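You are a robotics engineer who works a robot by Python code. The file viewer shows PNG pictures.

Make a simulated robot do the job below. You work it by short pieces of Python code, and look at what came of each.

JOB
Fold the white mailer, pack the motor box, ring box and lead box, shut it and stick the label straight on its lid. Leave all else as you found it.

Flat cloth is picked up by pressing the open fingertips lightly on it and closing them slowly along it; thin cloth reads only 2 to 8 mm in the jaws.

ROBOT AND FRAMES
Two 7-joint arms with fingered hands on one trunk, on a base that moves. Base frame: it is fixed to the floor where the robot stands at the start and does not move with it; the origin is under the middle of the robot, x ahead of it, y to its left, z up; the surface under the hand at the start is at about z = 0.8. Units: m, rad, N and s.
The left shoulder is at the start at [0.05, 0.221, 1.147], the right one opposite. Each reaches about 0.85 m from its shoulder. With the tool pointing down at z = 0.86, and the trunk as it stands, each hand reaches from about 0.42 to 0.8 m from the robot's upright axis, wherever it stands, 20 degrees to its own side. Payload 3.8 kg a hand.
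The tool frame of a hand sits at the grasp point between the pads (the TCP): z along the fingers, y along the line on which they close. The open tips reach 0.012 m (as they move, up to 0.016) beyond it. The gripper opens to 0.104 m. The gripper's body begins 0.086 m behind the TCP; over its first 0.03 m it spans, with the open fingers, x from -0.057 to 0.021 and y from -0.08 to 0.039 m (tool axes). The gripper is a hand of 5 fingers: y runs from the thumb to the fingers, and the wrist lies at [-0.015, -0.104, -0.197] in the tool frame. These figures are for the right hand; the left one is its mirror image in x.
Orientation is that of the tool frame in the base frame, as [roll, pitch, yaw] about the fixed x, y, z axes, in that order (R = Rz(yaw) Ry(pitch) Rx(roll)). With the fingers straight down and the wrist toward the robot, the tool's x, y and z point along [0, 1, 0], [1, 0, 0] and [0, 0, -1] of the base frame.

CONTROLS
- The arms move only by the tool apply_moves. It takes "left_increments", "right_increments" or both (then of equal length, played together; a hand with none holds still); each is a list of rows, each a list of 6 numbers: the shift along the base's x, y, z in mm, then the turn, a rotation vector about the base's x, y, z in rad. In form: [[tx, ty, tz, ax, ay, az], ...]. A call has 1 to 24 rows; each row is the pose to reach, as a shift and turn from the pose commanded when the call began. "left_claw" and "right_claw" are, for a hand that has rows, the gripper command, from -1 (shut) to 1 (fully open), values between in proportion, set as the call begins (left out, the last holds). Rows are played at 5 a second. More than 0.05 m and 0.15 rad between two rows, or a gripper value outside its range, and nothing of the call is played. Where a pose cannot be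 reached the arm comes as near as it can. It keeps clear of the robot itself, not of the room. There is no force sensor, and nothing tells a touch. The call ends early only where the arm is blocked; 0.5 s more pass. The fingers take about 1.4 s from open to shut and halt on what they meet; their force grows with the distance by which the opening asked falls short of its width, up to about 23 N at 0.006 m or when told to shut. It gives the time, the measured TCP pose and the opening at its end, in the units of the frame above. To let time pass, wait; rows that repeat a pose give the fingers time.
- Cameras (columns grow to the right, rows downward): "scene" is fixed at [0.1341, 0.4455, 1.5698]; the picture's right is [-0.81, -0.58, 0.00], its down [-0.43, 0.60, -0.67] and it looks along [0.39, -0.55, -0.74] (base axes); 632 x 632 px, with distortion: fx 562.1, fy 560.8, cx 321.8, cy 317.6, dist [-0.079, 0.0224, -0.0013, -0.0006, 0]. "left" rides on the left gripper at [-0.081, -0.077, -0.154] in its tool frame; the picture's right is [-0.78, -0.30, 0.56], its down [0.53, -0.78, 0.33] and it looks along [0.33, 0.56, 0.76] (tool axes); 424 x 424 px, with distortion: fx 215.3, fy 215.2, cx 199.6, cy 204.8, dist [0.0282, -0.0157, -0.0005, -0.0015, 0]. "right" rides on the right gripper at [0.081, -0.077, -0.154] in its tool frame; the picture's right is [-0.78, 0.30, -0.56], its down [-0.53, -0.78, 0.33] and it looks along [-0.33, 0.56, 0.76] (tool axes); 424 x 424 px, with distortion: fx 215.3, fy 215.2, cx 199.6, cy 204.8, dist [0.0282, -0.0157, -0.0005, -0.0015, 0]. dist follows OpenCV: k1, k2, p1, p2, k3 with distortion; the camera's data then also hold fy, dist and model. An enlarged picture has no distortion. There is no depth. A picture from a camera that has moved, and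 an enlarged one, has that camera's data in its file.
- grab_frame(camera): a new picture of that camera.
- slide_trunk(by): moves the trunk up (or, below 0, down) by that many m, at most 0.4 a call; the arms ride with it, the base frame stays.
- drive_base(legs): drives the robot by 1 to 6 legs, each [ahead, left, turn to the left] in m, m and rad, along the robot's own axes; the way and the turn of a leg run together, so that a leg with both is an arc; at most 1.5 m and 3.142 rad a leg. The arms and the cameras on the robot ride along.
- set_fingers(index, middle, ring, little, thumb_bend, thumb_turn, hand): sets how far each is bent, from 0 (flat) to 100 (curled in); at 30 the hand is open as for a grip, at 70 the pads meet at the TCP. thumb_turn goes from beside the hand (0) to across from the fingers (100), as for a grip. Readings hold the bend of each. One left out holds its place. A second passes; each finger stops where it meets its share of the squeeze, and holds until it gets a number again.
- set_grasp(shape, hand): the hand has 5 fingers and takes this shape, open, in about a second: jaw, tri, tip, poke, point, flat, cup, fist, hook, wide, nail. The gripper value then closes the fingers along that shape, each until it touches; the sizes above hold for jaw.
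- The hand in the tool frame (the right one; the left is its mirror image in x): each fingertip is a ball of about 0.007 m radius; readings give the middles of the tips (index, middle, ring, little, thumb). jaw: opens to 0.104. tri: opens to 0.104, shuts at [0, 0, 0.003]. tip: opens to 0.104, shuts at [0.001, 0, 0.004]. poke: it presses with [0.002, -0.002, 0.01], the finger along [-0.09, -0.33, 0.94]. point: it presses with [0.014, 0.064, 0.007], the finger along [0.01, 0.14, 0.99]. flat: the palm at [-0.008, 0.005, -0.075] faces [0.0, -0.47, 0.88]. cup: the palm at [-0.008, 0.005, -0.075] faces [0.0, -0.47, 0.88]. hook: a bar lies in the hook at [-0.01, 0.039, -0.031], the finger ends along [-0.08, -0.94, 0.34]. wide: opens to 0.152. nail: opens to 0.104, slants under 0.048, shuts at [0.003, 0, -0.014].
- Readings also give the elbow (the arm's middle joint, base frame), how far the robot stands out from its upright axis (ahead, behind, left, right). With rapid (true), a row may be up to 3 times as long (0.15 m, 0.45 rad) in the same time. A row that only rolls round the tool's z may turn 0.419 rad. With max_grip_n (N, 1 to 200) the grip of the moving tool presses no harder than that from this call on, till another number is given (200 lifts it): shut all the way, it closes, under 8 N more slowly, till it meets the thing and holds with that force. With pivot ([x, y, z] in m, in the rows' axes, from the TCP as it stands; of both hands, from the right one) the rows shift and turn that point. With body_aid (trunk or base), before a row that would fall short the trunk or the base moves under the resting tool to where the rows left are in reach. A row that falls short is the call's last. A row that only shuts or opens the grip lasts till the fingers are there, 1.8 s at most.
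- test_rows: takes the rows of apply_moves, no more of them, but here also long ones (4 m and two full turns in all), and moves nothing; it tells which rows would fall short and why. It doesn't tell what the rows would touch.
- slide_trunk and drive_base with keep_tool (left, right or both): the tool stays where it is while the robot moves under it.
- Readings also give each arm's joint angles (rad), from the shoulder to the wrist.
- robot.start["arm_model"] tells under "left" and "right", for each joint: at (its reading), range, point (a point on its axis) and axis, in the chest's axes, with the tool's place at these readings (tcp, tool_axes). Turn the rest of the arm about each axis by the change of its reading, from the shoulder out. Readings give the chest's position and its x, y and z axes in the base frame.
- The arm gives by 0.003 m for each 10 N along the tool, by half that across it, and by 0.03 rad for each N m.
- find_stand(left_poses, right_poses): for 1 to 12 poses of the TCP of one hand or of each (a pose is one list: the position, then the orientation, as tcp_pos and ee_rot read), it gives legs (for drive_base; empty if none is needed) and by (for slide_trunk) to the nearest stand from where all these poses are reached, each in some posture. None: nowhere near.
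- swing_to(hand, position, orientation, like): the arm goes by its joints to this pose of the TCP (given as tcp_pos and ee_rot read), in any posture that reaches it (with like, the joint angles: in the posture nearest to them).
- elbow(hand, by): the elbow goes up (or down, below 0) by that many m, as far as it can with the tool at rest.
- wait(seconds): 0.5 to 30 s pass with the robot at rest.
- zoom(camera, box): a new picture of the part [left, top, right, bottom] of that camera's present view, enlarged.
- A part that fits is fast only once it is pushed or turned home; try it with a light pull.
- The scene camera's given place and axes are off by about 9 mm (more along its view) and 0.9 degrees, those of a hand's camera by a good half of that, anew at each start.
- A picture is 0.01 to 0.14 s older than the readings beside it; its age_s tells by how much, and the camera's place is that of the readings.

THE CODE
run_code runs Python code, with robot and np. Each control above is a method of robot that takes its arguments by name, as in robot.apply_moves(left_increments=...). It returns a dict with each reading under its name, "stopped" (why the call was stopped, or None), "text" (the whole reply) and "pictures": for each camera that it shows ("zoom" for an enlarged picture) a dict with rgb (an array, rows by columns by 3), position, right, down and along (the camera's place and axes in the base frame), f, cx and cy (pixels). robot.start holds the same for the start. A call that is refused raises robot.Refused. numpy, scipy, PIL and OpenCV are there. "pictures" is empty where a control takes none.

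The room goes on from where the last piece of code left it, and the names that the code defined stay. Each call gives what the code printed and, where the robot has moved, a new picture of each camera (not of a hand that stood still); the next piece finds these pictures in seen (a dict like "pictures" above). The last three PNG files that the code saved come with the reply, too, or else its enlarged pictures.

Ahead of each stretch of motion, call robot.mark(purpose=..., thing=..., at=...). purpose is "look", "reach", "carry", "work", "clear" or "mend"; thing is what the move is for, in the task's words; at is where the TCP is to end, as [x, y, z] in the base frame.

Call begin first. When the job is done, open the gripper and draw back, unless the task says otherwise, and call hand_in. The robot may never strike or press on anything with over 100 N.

Request:
begin()

```text
The code runs in /workdir/runs/start0.
clock: 0.0
left_tcp_pos: [0.4907, 0.1225, 1.0392]
left_ee_rot: [3.141, -0.001, 1.57]
left_gripper_width: 0.1035
left_shape: jaw
left_bend: [30.0, 30.0, 30.0, 30.0, 30.0, 97.0]
left_fingertips: [[-0.0061, 0.0577, 0.0038], [0.0115, 0.0583, 0.0041], [0.0274, 0.0598, 0.0006], [0.0433, 0.0565, -0.0182], [0.0003, -0.0597, 0.0015]]
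left_joint angles: [1.182, 0.635, -0.712, 2.117, 0.782, -1.904, 0.932]
left_elbow: [0.2746, 0.3793, 1.0395]
right_tcp_pos: [0.405, -0.2879, 0.931]
right_ee_rot: [3.141, -0.002, 1.571]
right_gripper_width: 0.1033
right_shape: jaw
right_bend: [30.0, 30.0, 30.0, 30.0, 30.0, 97.0]
right_fingertips: [[0.0068, 0.0586, 0.0031], [-0.0107, 0.0589, 0.0038], [-0.0284, 0.0583, -0.0003], [-0.0432, 0.057, -0.0188], [-0.0003, -0.0594, 0.002]]
right_joint angles: [-0.26, 1.279, 0.403, 2.464, 0.946, -1.299, 0.778]
right_elbow: [0.0438, -0.5039, 1.0703]
trunk travel left (down, up): [-0.225, 0.231]
robot x, y, heading: [0.0007, -0.0016, -0.004]
stands out: [0.566, 0.316, 0.453, 0.58]
chest position: [0.0124, 0.0003, 1.1524]
chest axes: [[0.99, 0.0, -0.141], [0.0, 1.0, 0.0], [0.141, 0.0, 0.99]]
at 0 s; pictures: scene, right, left
```

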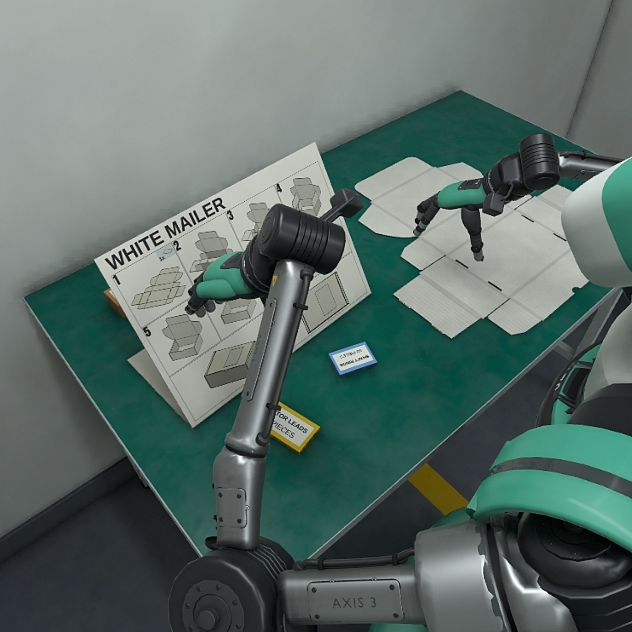

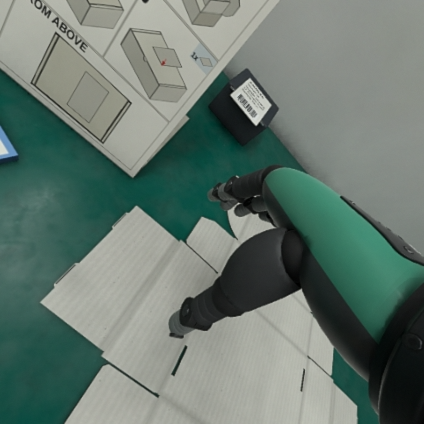

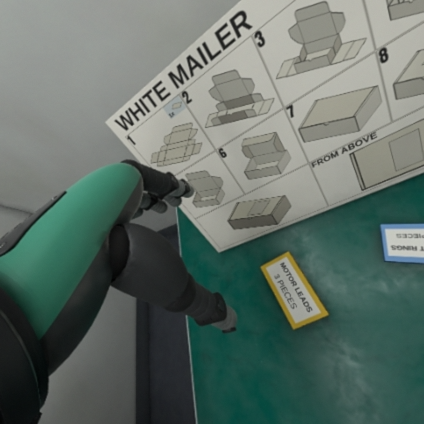

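```python
import numpy as np, json
from PIL import Image
print(robot.start.keys())
for k,v in robot.start['pictures'].items():
    print(k,{a:(b if a!='rgb' else b.shape) for a,b in v.items()})
print(robot.start['arm_model'])
def Z(cam,box,name):
    r=robot.zoom(camera=cam,box=box)
    p=r['pictures']['zoom']
    Image.fromarray(p['rgb']).save(name+'.png')
    return p
z1=Z('scene',[90,130,380,420],'a')
z2=Z('left',[100,0,424,324],'b')
z3=Z('scene',[340,100,632,392],'c')
print({a:(b if a!='rgb' else b.shape) for a,b in z1.items()})
```

```text
dict_keys(['stopped', 'text', 'clock', 'left_tcp_pos', 'left_ee_rot', 'left_gripper_width', 'left_shape', 'left_bend', 'left_fingertips', 'left_joint angles', 'left_elbow', 'right_tcp_pos', 'right_ee_rot', 'right_gripper_width', 'right_shape', 'right_bend', 'right_fingertips', 'right_joint angles', 'right_elbow', 'trunk travel left (down, up)', 'robot x, y, heading', 'stands out', 'chest position', 'chest axes', 'pictures', 'arm_model'])
scene {'position': array([0.1341, 0.4455, 1.5698]), 'right': array([-0.8124, -0.5831,  0.    ]), 'down': array([-0.4324,  0.6025, -0.6708]), 'along': array([ 0.3911, -0.545 , -0.7416]), 'f': 562.1, 'cx': 321.8, 'cy': 317.6, 'fy': 560.8, 'dist': array([-0.079 ,  0.0224, -0.0013, -0.0006,  0.    ]), 'model': 'radial', 'age_s': 0.091, 'rgb': (632, 632, 3)}
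right {'position': array([ 0.3273, -0.2065,  1.0851]), 'right': array([ 0.2956, -0.7756,  0.5577]), 'down': array([-0.7773, -0.5346, -0.3315]), 'along': array([ 0.5553, -0.3356, -0.761 ]), 'f': 215.3, 'cx': 199.6, 'cy': 204.8, 'fy': 215.2, 'dist': array([ 0.0282, -0.0157, -0.0005, -0.0015,  0.    ]), 'model': 'radial', 'age_s': 0.03, 'rgb': (424, 424, 3)}
left {'position': array([0.4126, 0.0403, 1.1916]), 'right': array([-0.296 , -0.7756, -0.5575]), 'down': array([-0.7775,  0.5346, -0.3309]), 'along': array([ 0.5548,  0.3355, -0.7614]), 'f': 215.3, 'cx': 199.6, 'cy': 204.8, 'fy': 215.2, 'dist': array([ 0.0282, -0.0157, -0.0005, -0.0015,  0.    ]), 'model': 'radial', 'age_s': 0.033, 'rgb': (424, 424, 3)}
{'left': {'at': [1.18072, 0.636, -0.71244, 2.11761, 0.78226, -1.90503, 0.93131], 'range': [[-1.15192, 2.96706], [-0.40143, 2.56563], [-2.56563, 2.56563], [0.03491, 2.51327], [-2.86234, 2.86234], [-2.00713, 2.00713], [-3.00197, 3.00197]], 'point': [[0.0397, 0.1521, 0.0002], [0.0397, 0.2212, 0.0002], [0.1049, 0.2732, -0.0266], [0.2762, 0.379, -0.0727], [0.3223, 0.3064, -0.0057], [0.3592, 0.1374, 0.135], [0.3982, 0.1374, 0.0962]], 'axis': [[0.0, -1.0, 0.0], [0.38, 0.0, 0.925], [-0.7441, -0.594, 0.3058], [0.1674, -0.6089, -0.7754], [-0.1655, 0.758, -0.6309], [-0.5664, -0.5968, -0.5684], [-0.7084, 0.0001, 0.7058]], 'slides': [False, False, False, False, False, False, False], 'tcp': [0.4904, 0.1223, -0.0456], 'tool_axes': [[0.0, 1.0, -0.0001], [0.99, 0.0, 0.141], [0.141, -0.0001, -0.99]]}, 'right': {'at': [-0.25936, 1.27968, 0.40352, 2.4651, 0.9451, -1.2994, 0.77859], 'range': [[-1.15192, 2.96706], [-0.40143, 2.56563], [-2.56563, 2.56563], [0.03491, 2.51327], [-2.86234, 2.86234], [-2.00713, 2.00713], [-3.00197, 3.00197]], 'point': [[0.0397, -0.152, 0.0002], [0.0397, -0.221, 0.0002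], [0.0333, -0.305, -0.0241], [0.0474, -0.5041, -0.077], [0.1395, -0.4535, -0.0481], [0.2899, -0.3026, 0.0181], [0.3289, -0.3027, -0.0207]], 'axis': [[0.0, -1.0, 0.0], [-0.9666, 0.0, 0.2562], [-0.0736, -0.9579, -0.2775], [-0.1539, -0.264, 0.9522], [0.6743, 0.6763, 0.2965], [0.4953, -0.712, 0.4977], [0.7085, -0.0005, -0.7058]], 'slides': [False, False, False, False, False, False, False], 'tcp': [0.4211, -0.2877, -0.1625], 'tool_axes': [[0.0005, 1.0, -0.0002], [0.99, -0.0005, 0.1411], [0.1411, -0.0003, -0.99]]}}
{'position': array([0.1341, 0.4455, 1.5698]), 'right': array([-0.8124, -0.5831,  0.    ]), 'down': array([-0.4324,  0.6025, -0.6708]), 'along': array([ 0.3911, -0.545 , -0.7416]), 'f': 1199.9, 'cx': 505.5, 'cy': 408.9, 'age_s': 0.091, 'rgb': (632, 632, 3)}
at 0 s; pictures: a.png, b.png, c.png
```

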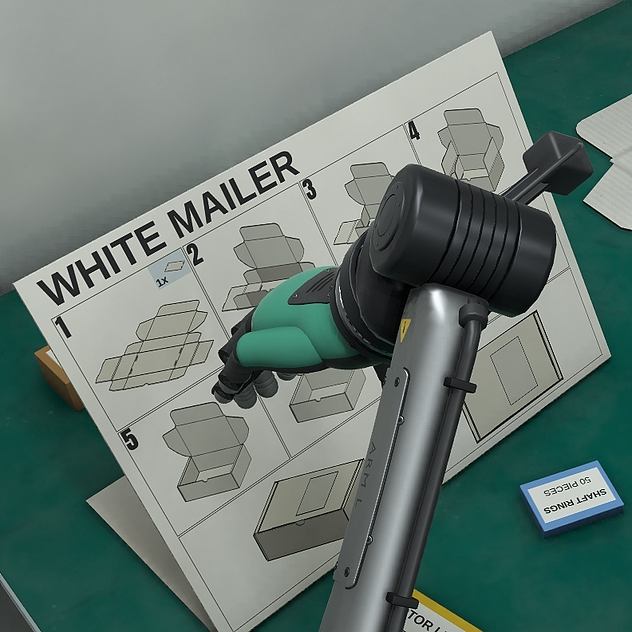

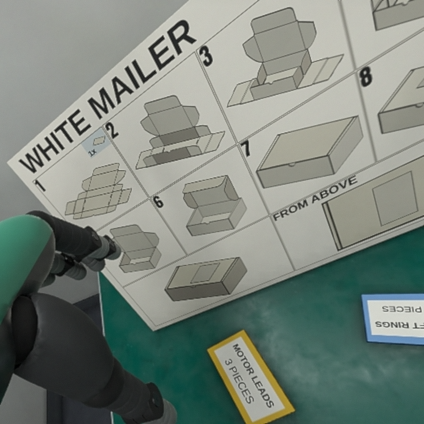

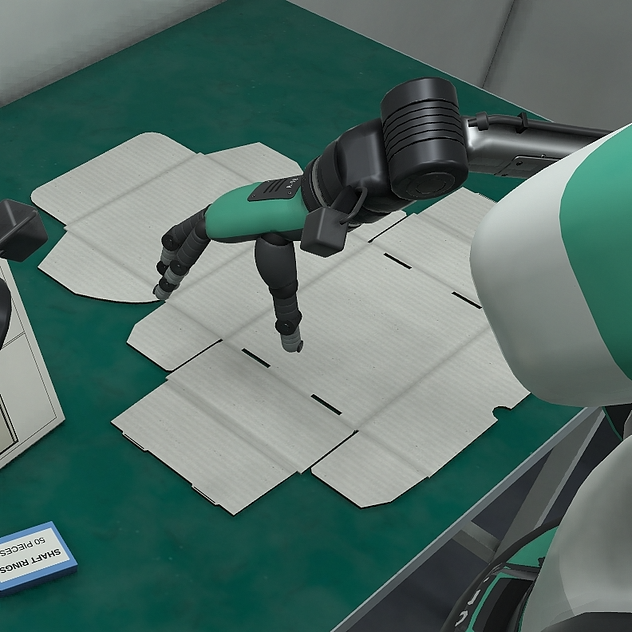

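```python
def ZZ(cam,box,name,scale=2):
    p=robot.zoom(camera=cam,box=box)['pictures']['zoom']
    im=Image.fromarray(p['rgb']); im=im.resize((im.width*scale,im.height*scale),Image.LANCZOS); im.save(name+'.png'); return p
ZZ('left',[140,55,270,185],'a');ZZ('left',[255,0,385,130],'b');ZZ('left',[180,120,310,250],'c')
```

```text
at 0 s; pictures: a.png, b.png, c.png
```

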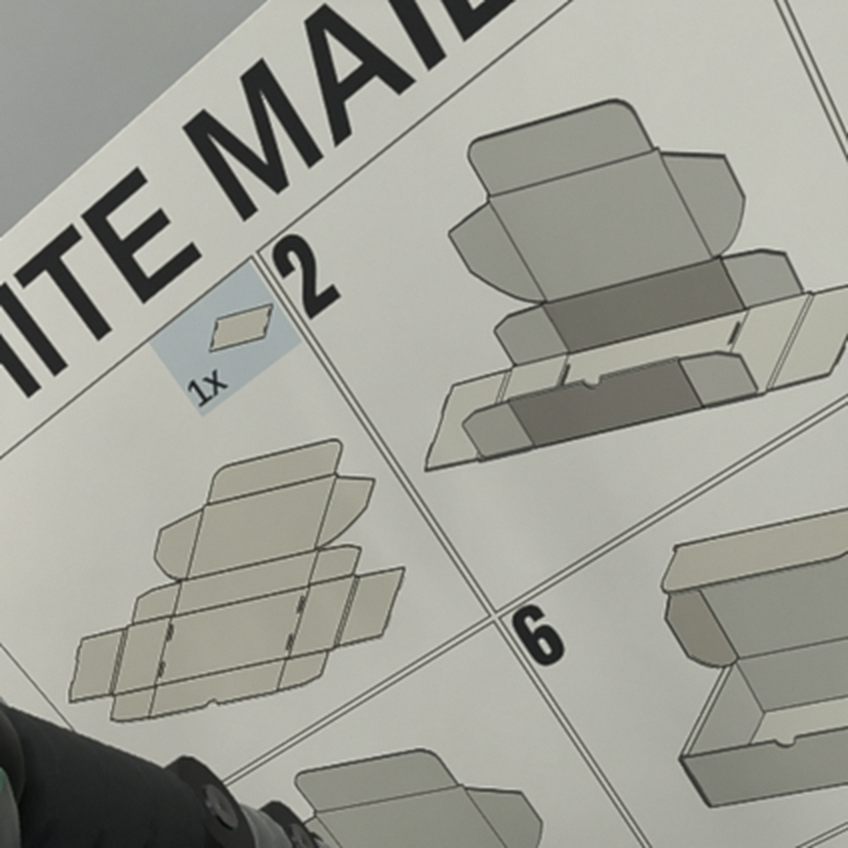

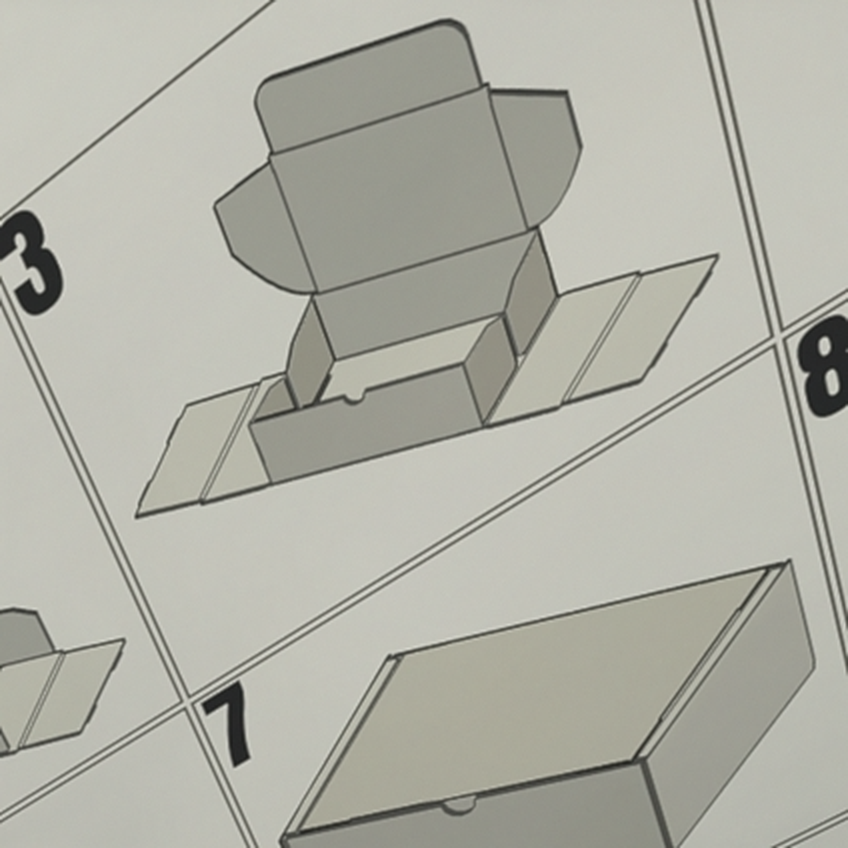

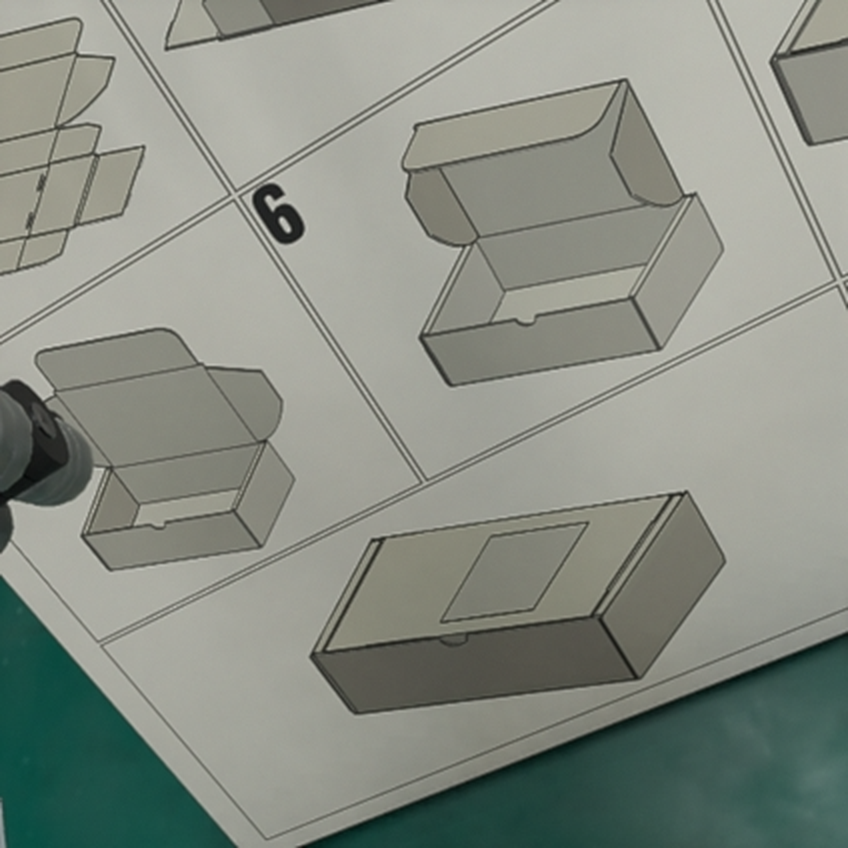

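```python
ZZ('left',[290,60,424,194],'a');ZZ('right',[20,0,230,210],'b');ZZ('right',[195,55,295,155],'c')
```

```text
at 0 s; pictures: a.png, b.png, c.png
```

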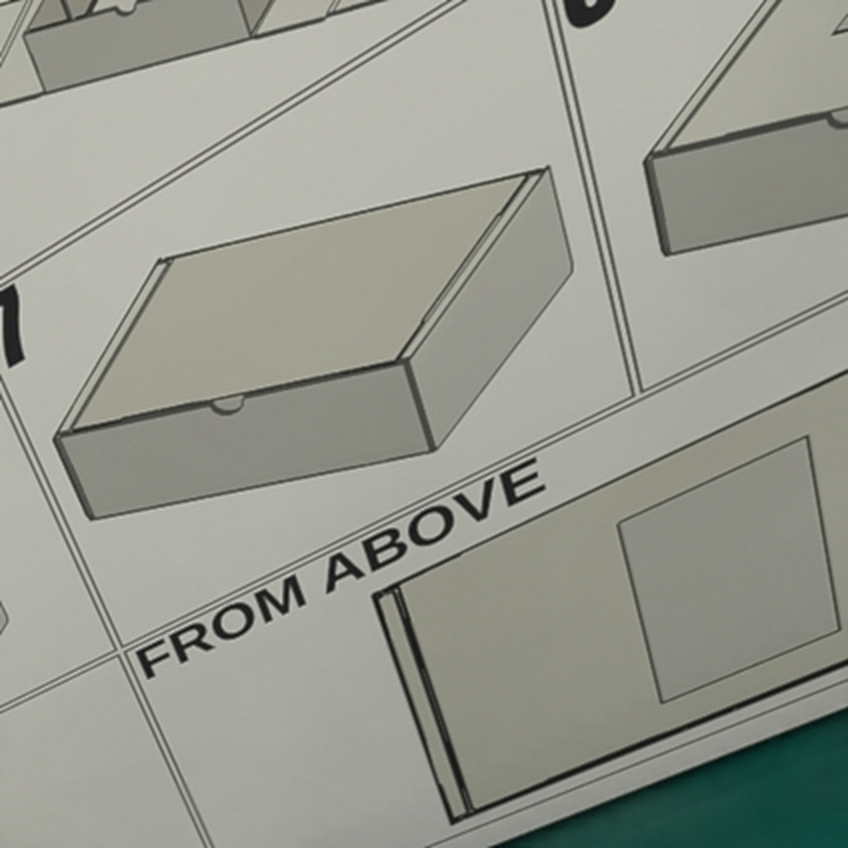

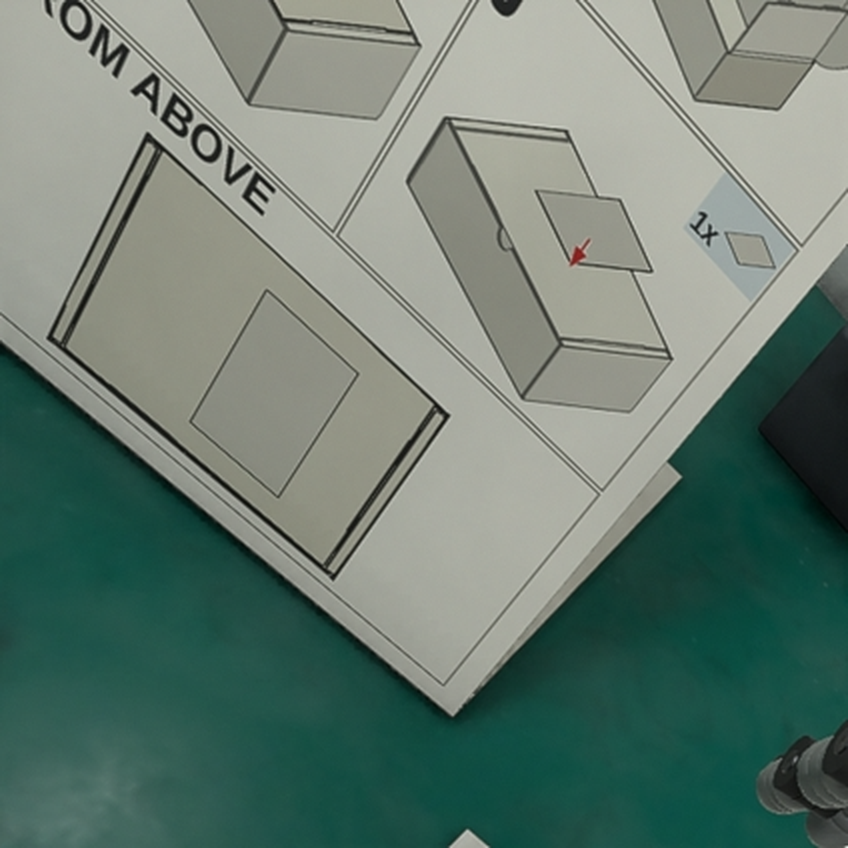

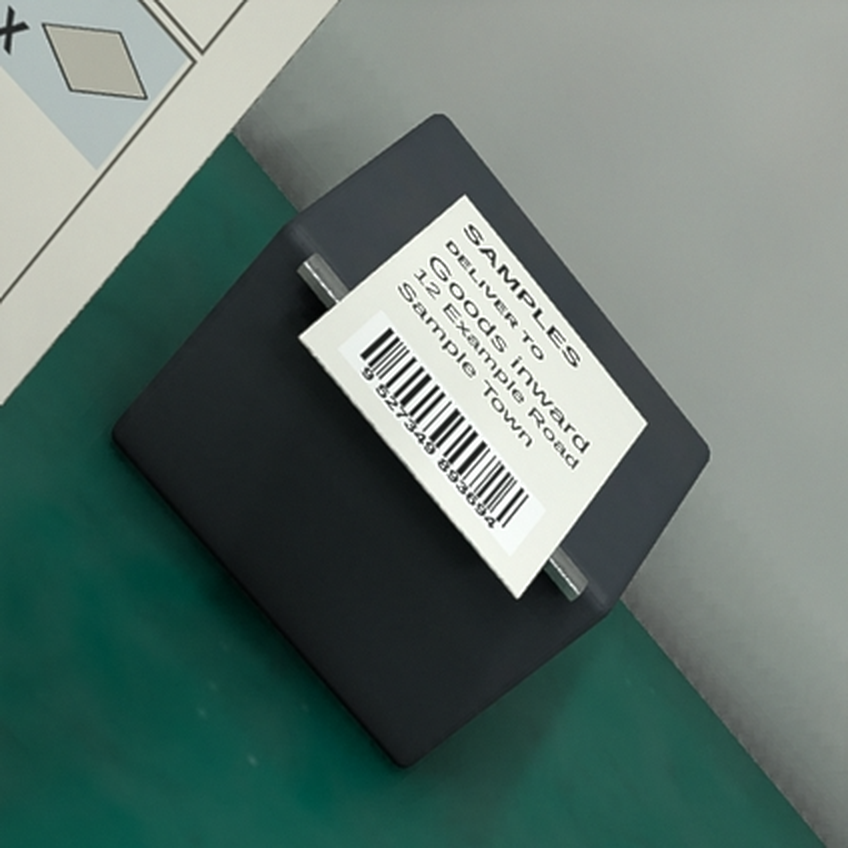

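```python
import cv2
def Rc(p): return np.array([p['right'],p['down'],p['along']])
def proj(p,X):
    X=np.atleast_2d(np.array(X,float)); c=(X-p['position'])@Rc(p).T
    x=c[:,0]/c[:,2]; y=c[:,1]/c[:,2]
    if 'dist' in p and p['dist'] is not None:
        k1,k2,p1,p2,k3=p['dist']; r2=x*x+y*y; rad=1+k1*r2+k2*r2**2+k3*r2**3
        x,y=x*rad+2*p1*x*y+p2*(r2+2*x*x), y*rad+p1*(r2+2*y*y)+2*p2*x*y
    u=np.stack([p['f']*x+p['cx'],p.get('fy',p['f'])*y+p['cy']],1)
    u[c[:,2]<0.01]=-1e4
    return u
def ray(p,uv):
    uv=np.array(uv,float).reshape(-1,1,2)
    K=np.array([[p['f'],0,p['cx']],[0,p.get('fy',p['f']),p['cy']],[0,0,1]])
    d=np.array(p.get('dist',np.zeros(5)),float)
    n=cv2.undistortPoints(uv,K,d).reshape(-1,2)
    r=np.c_[n,np.ones(len(n))]@Rc(p); return r/np.linalg.norm(r,axis=1,keepdims=True)
def onz(p,uv,z=0.8):
    r=ray(p,uv); t=(z-p['position'][2])/r[:,2]; return p['position']+r*t[:,None]
def tri(obs):
    A=np.zeros((3,3));b=np.zeros(3)
    for p,uv in obs:
        r=ray(p,uv)[0];M=np.eye(3)-np.outer(r,r);A+=M;b+=M@p['position']
    X=np.linalg.solve(A,b)
    return X,[float(np.linalg.norm(np.cross(X-p['position'],ray(p,uv)[0]))) for p,uv in obs]
def ortho(p,x0,x1,y0,y1,z=0.8,res=0.001,grid=0.05,name=None):
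    xs=np.arange(x1,x0,-res);ys=np.arange(y1,y0,-res)
    Y,X=np.meshgrid(ys,xs);P=np.stack([X.ravel(),Y.ravel(),np.full(X.size,z)],1)
    u=proj(p,P).astype(np.float32)
    im=cv2.remap(p['rgb'],u[:,0].reshape(X.shape),u[:,1].reshape(X.shape),cv2.INTER_CUBIC)
    im=np.ascontiguousarray(im)
    if grid:
        for x in np.arange(np.ceil(x0/grid)*grid,x1,grid):
            r=int(round((x1-x)/res));cv2.line(im,(0,r),(12,r),(255,0,0),1);cv2.putText(im,'%.2f'%x,(14,r+4),0,0.4,(255,60,60),1)
            for y in np.arange(np.ceil(y0/grid)*grid,y1,grid):
                c=int(round((y1-y)/res));cv2.drawMarker(im,(c,r),(255,0,0),cv2.MARKER_CROSS,5,1)
        for y in np.arange(np.ceil(y0/grid)*grid,y1,grid):
            c=int(round((y1-y)/res));cv2.putText(im,'%.2f'%y,(c-16,12),0,0.35,(255,60,60),1)
    if name: Image.fromarray(im).save(name+'.png')
    return im
S0=robot.start['pictures']
ortho(S0['scene'],0.1,0.95,-0.85,0.6,res=0.0012,name='a',grid=0.1)
ortho(S0['right'],0.15,0.85,-0.6,0.1,res=0.0008,name='b')
ZZ('scene',[60,250,170,360],'c',1)
```

```text
at 0 s; pictures: a.png, b.png, c.png
```

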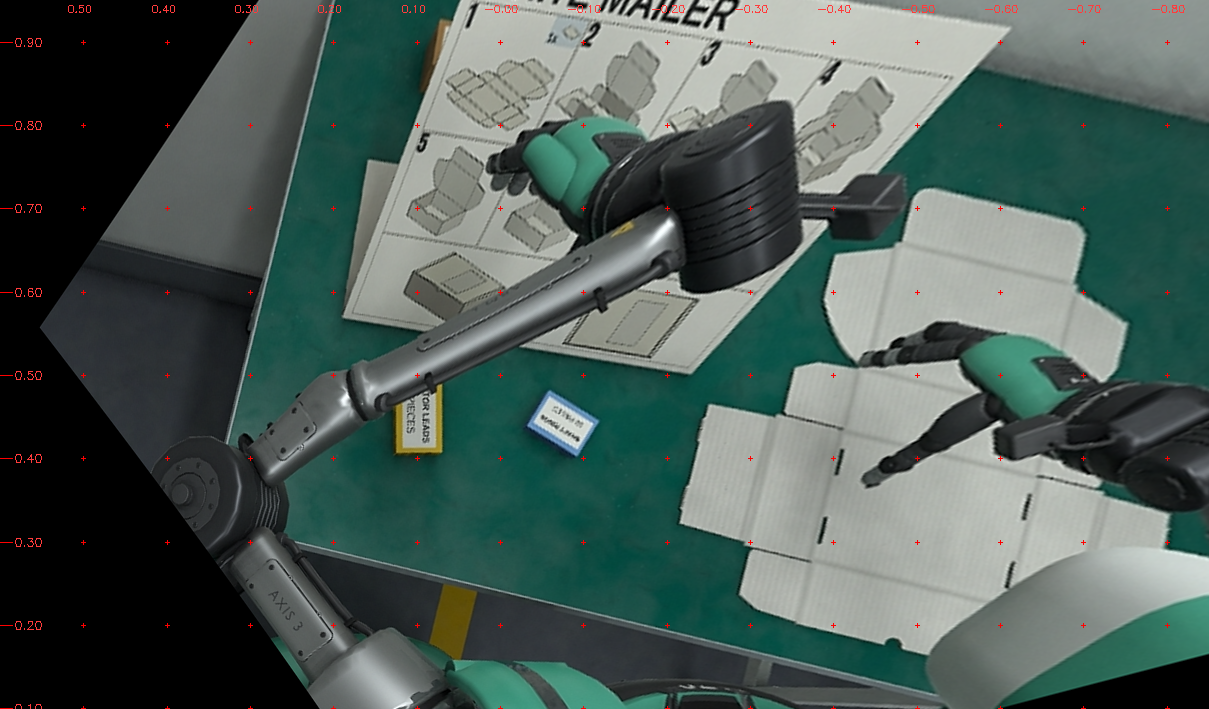

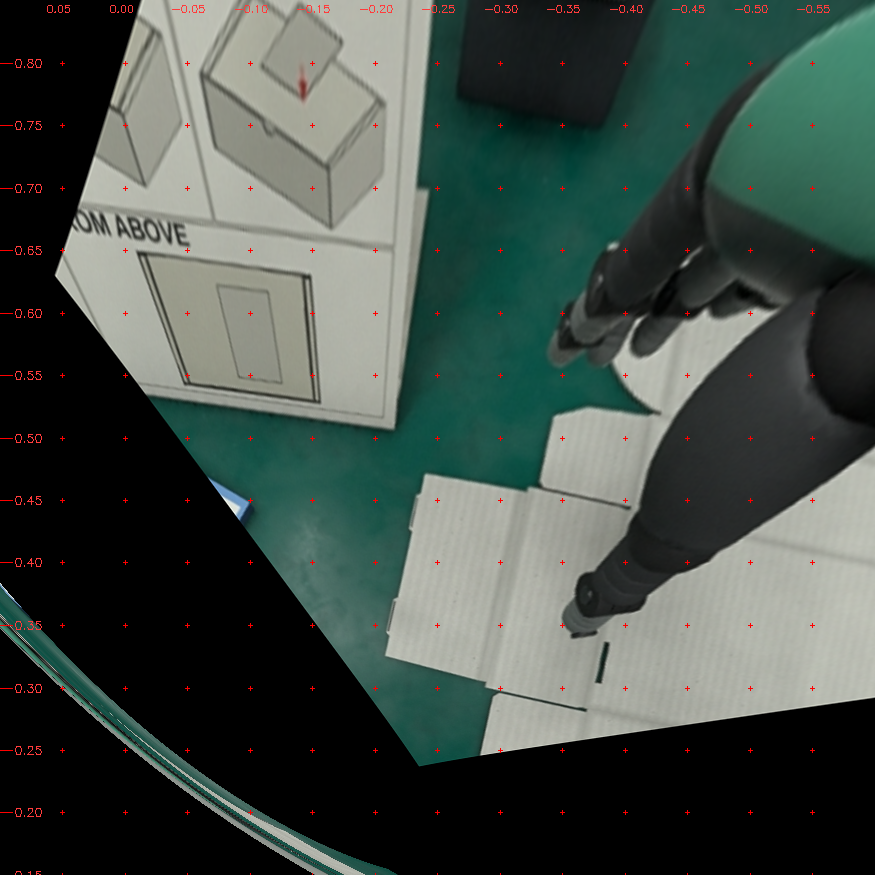

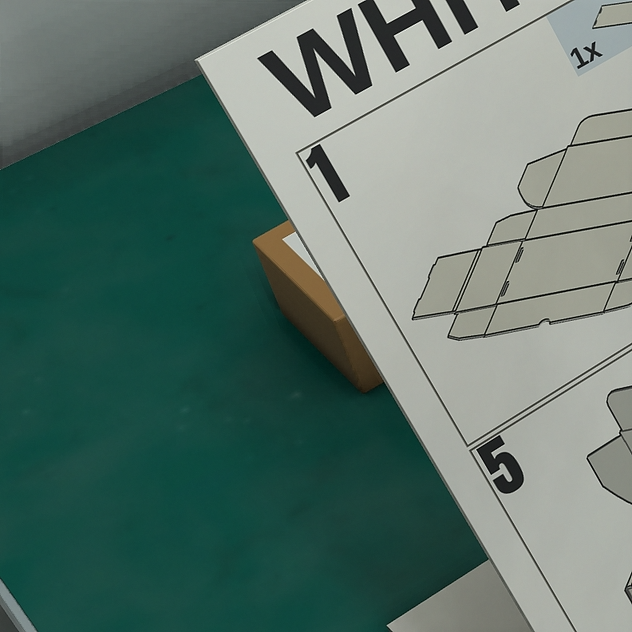

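```python
def zoomp(cam,box): return robot.zoom(camera=cam,box=[int(b) for b in box])['pictures']['zoom']
def warp(p,P,shape):
    u=proj(p,P).astype(np.float32)
    h,w=p['rgb'].shape[:2]
    im=cv2.remap(p['rgb'],u[:,0].reshape(shape),u[:,1].reshape(shape),cv2.INTER_LINEAR)
    m=((u[:,0]>1)&(u[:,0]<w-2)&(u[:,1]>1)&(u[:,1]<h-2)).reshape(shape)
    return im,m
def ortho2(ps,O,th,a0,a1,b0,b1,z=0.8,res=0.0005,grid=0.02,name=None):
    # local frame: a ahead, b left, turned by th about O
    ea=np.array([np.cos(th),np.sin(th),0]);eb=np.array([-np.sin(th),np.cos(th),0])
    xs=np.arange(a1,a0,-res);ys=np.arange(b1,b0,-res);Y,X=np.meshgrid(ys,xs)
    P=np.array([O[0],O[1],z])+X.reshape(-1,1)*ea+Y.reshape(-1,1)*eb
    out=np.zeros(X.shape+(3,),np.uint8)
    for p in ps:
        im,m=warp(p,P,X.shape);out[m]=im[m]
    if grid:
        for x in np.arange(np.ceil(a0/grid)*grid,a1,grid):
            r=int(round((a1-x)/res));cv2.putText(out,'%d'%round(x*1000),(2,r+4),0,0.4,(255,60,60),1)
            for y in np.arange(np.ceil(b0/grid)*grid,b1,grid):
                c=int(round((b1-y)/res));cv2.drawMarker(out,(c,r),(255,0,0),cv2.MARKER_CROSS,3,1)
        for y in np.arange(np.ceil(b0/grid)*grid,b1,grid):
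            c=int(round((b1-y)/res));cv2.putText(out,'%d'%round(y*1000),(c-14,12),0,0.35,(255,60,60),1)
    if name: Image.fromarray(out).save(name+'.png')
    return out
tiles=[zoomp('scene',[x,y,x+110,y+110]) for x in (330,420,520) for y in (140,240)]
ortho2(tiles,(0.335,-0.51),np.radians(-12),-0.18,0.42,-0.33,0.33,name='a');
tilesR=[zoomp('right',[x,y,x+140,y+140]) for x in (20,150,280) for y in (170,284)]
ortho2(tilesR,(0.335,-0.51),np.radians(-12),-0.18,0.42,-0.33,0.33,name='b');
```

```text
at 0 s; pictures: a.png, b.png
```

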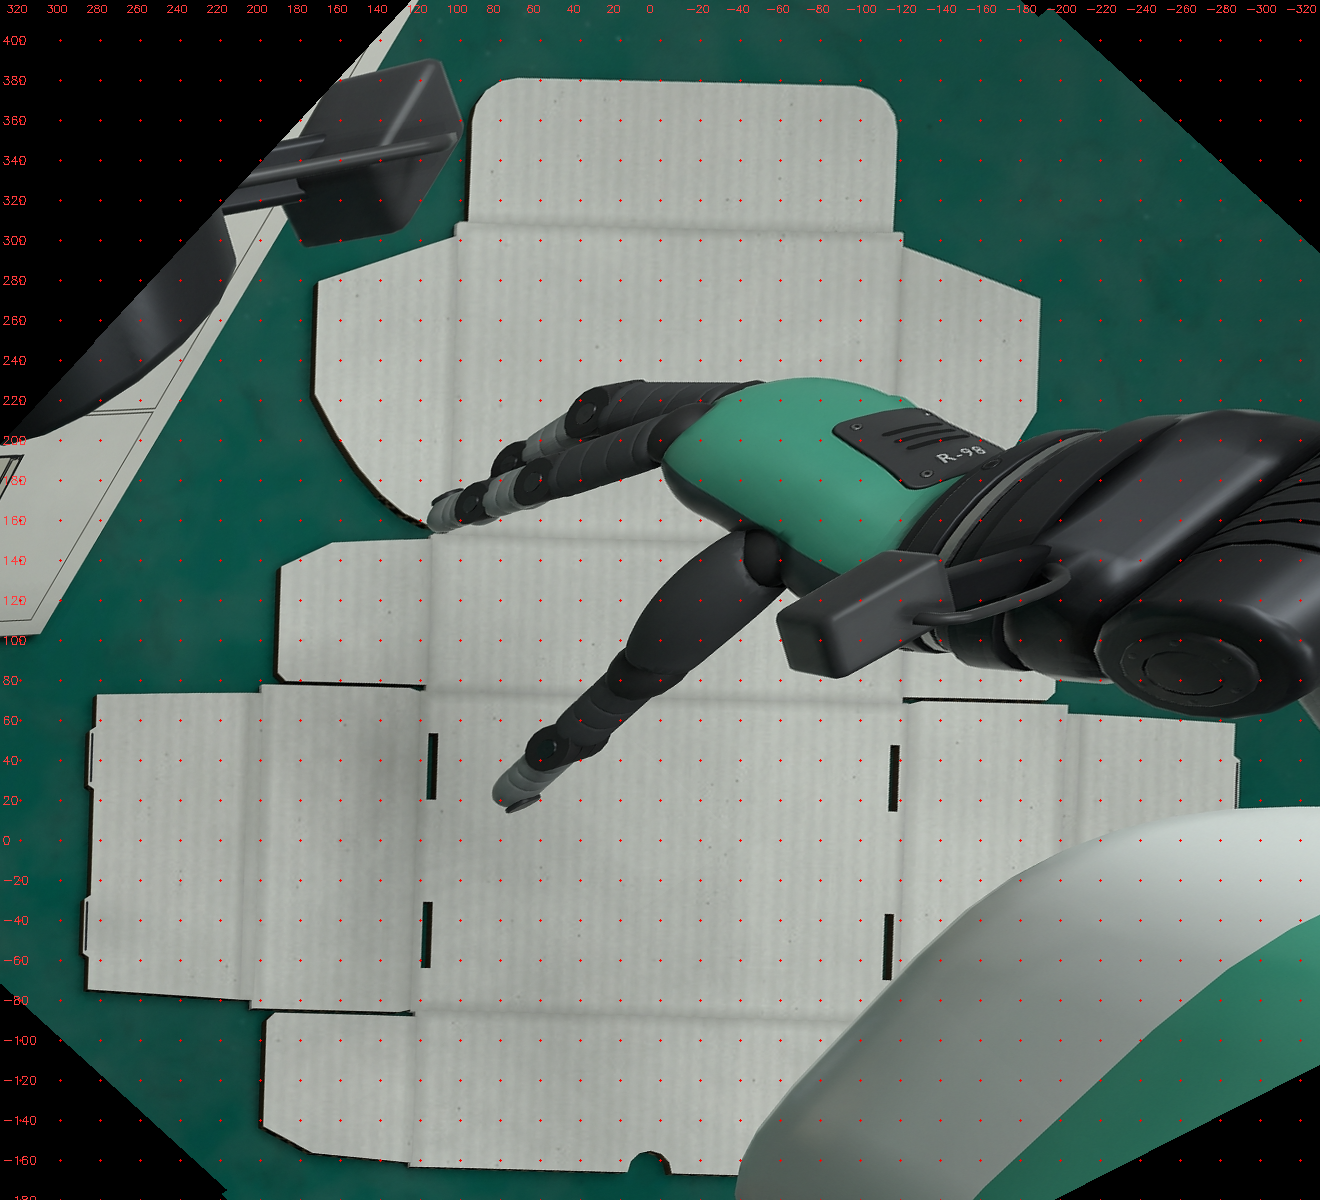

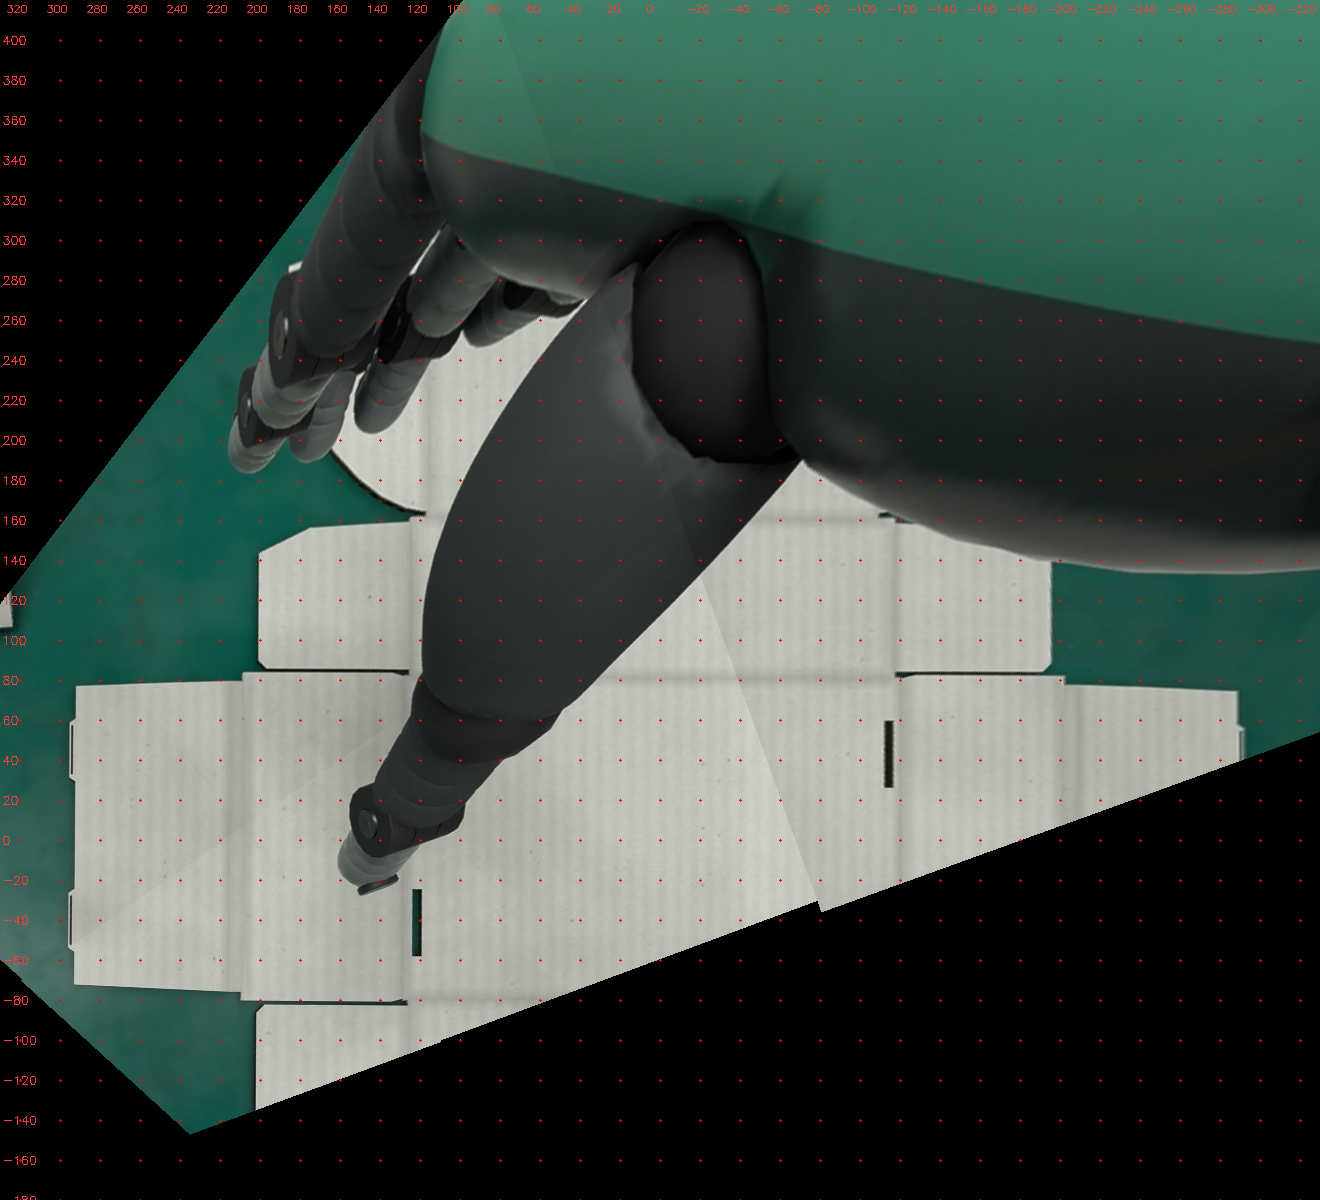

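```python
ZZ('scene',[385,265,475,355],'a');ZZ('scene',[345,165,435,255],'b');ZZ('scene',[475,270,575,370],'c')
```

```text
at 0 s; pictures: a.png, b.png, c.png
```

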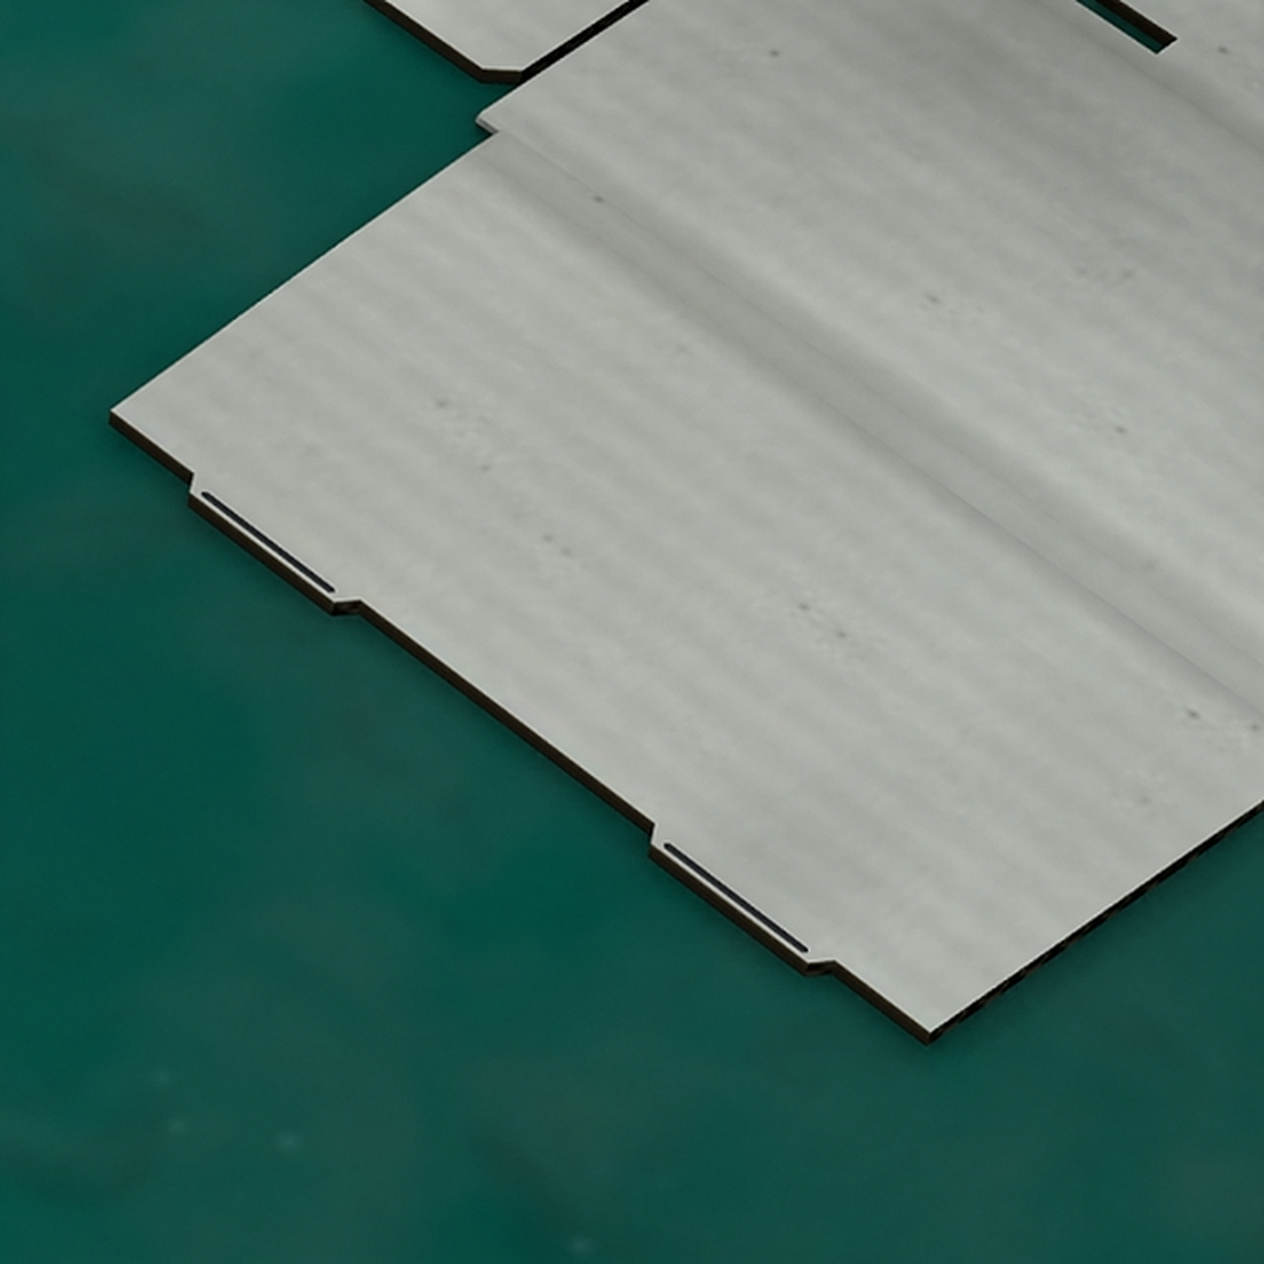

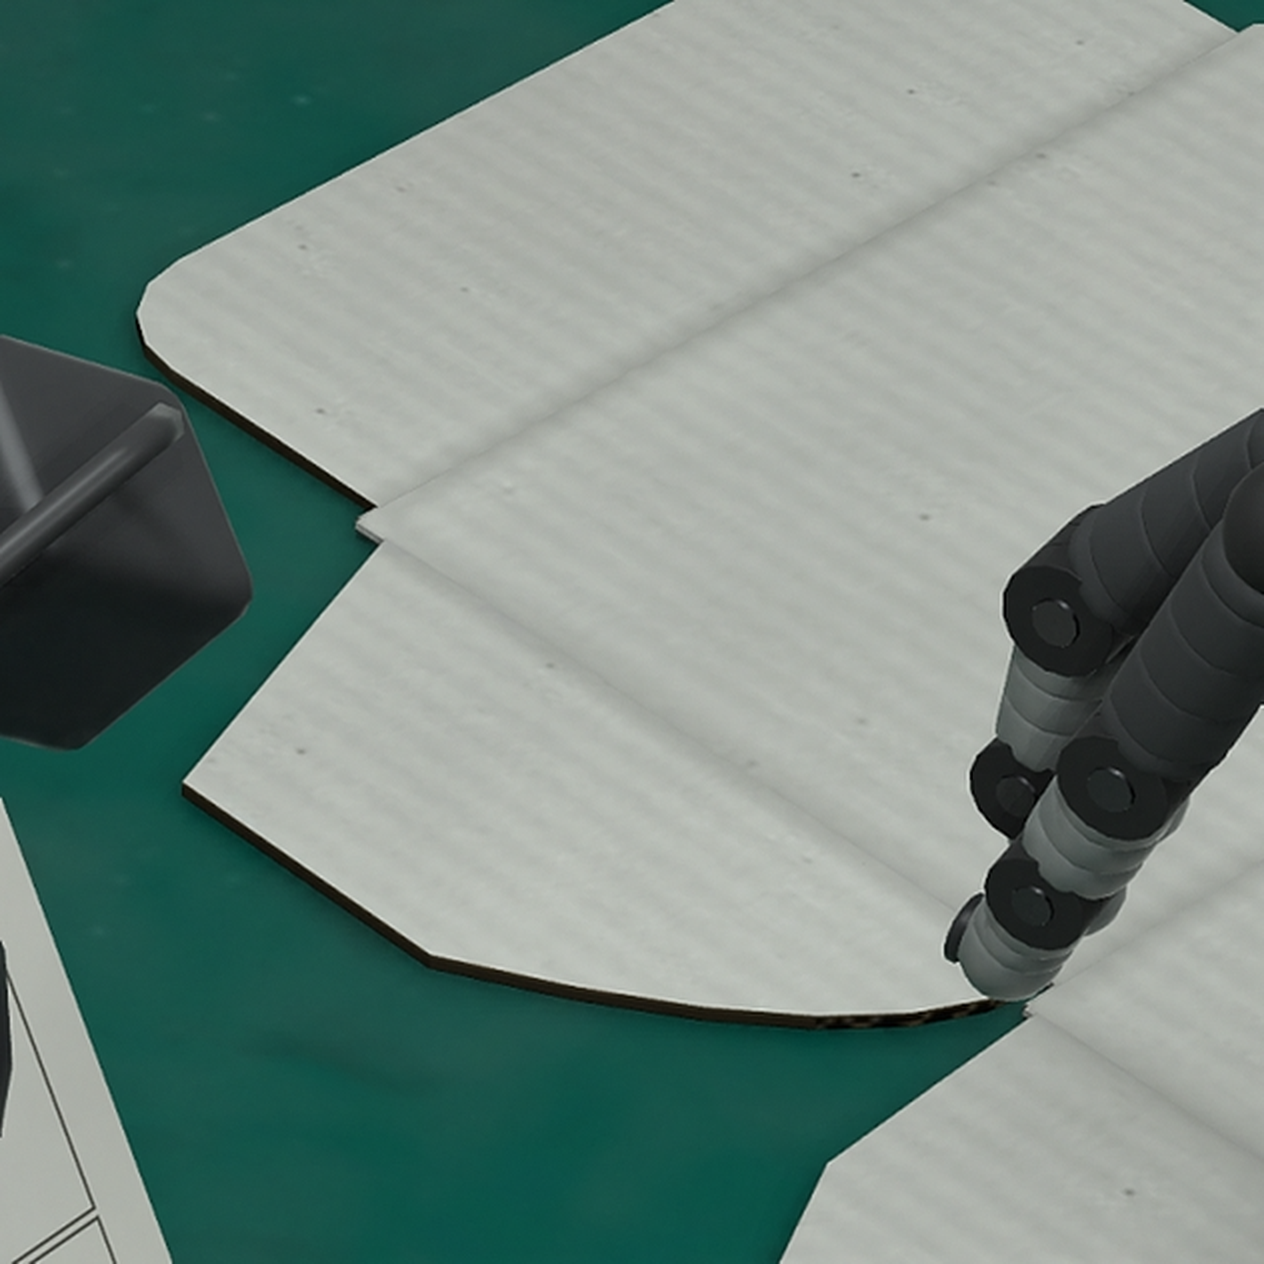

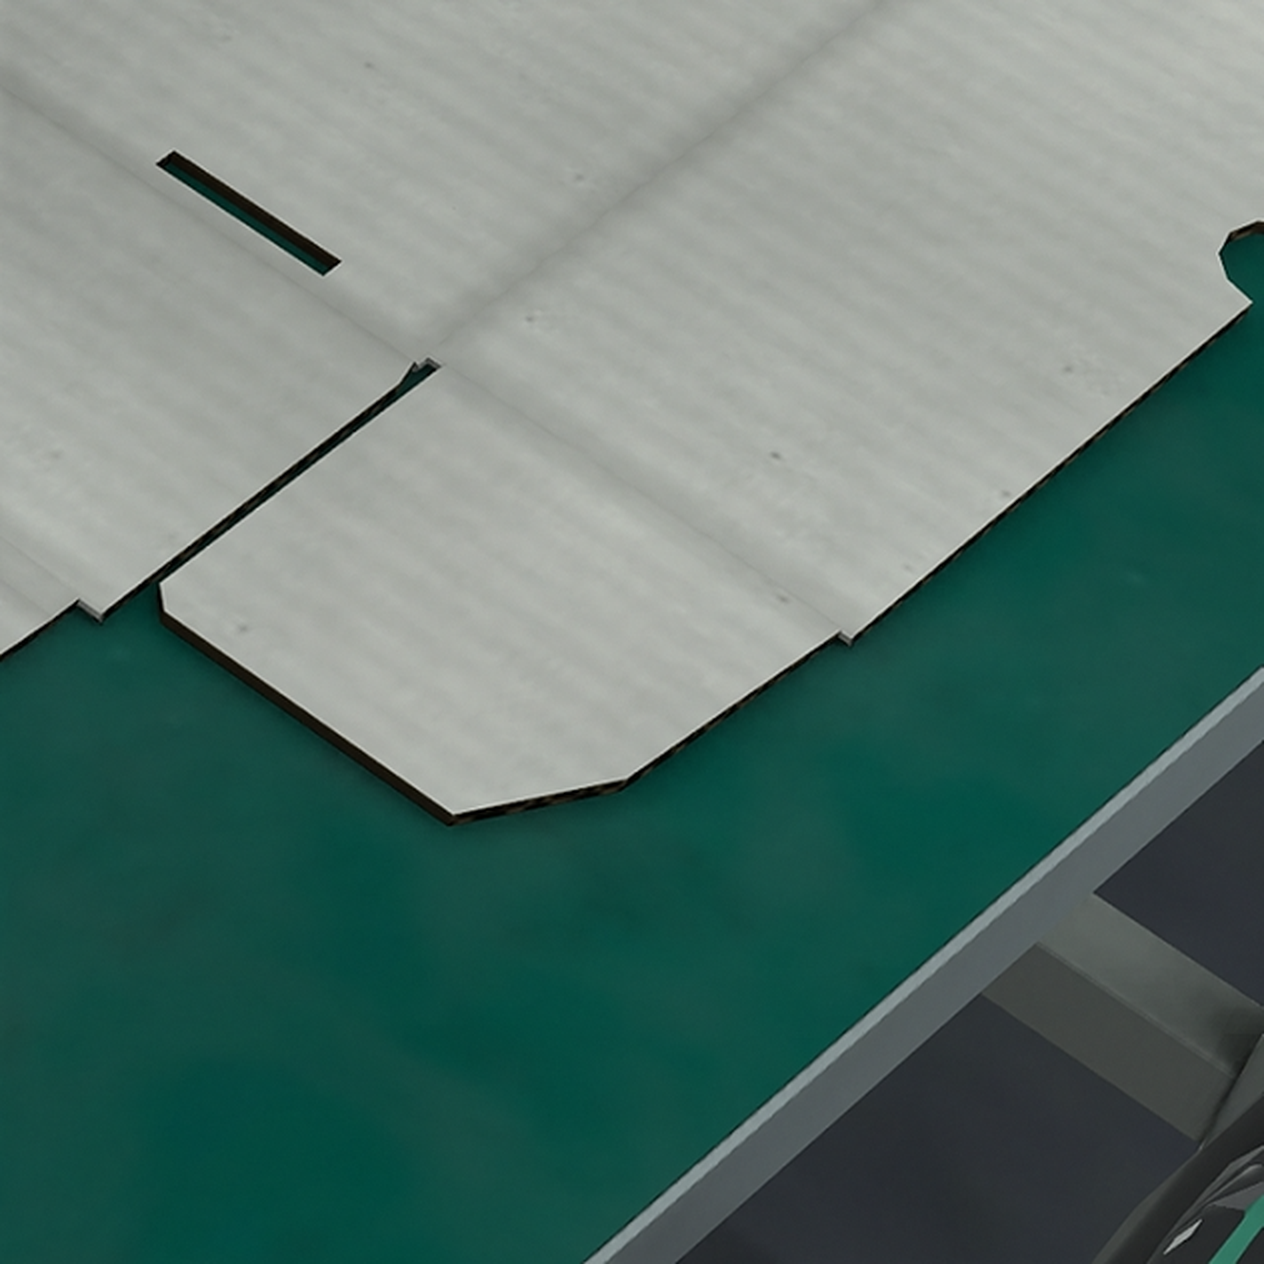

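```python
ZZ('right',[30,250,100,320],'a');ZZ('right',[150,290,220,360],'b');ZZ('right',[195,160,275,240],'c')
```

```text
at 0 s; pictures: a.png, b.png, c.png
```

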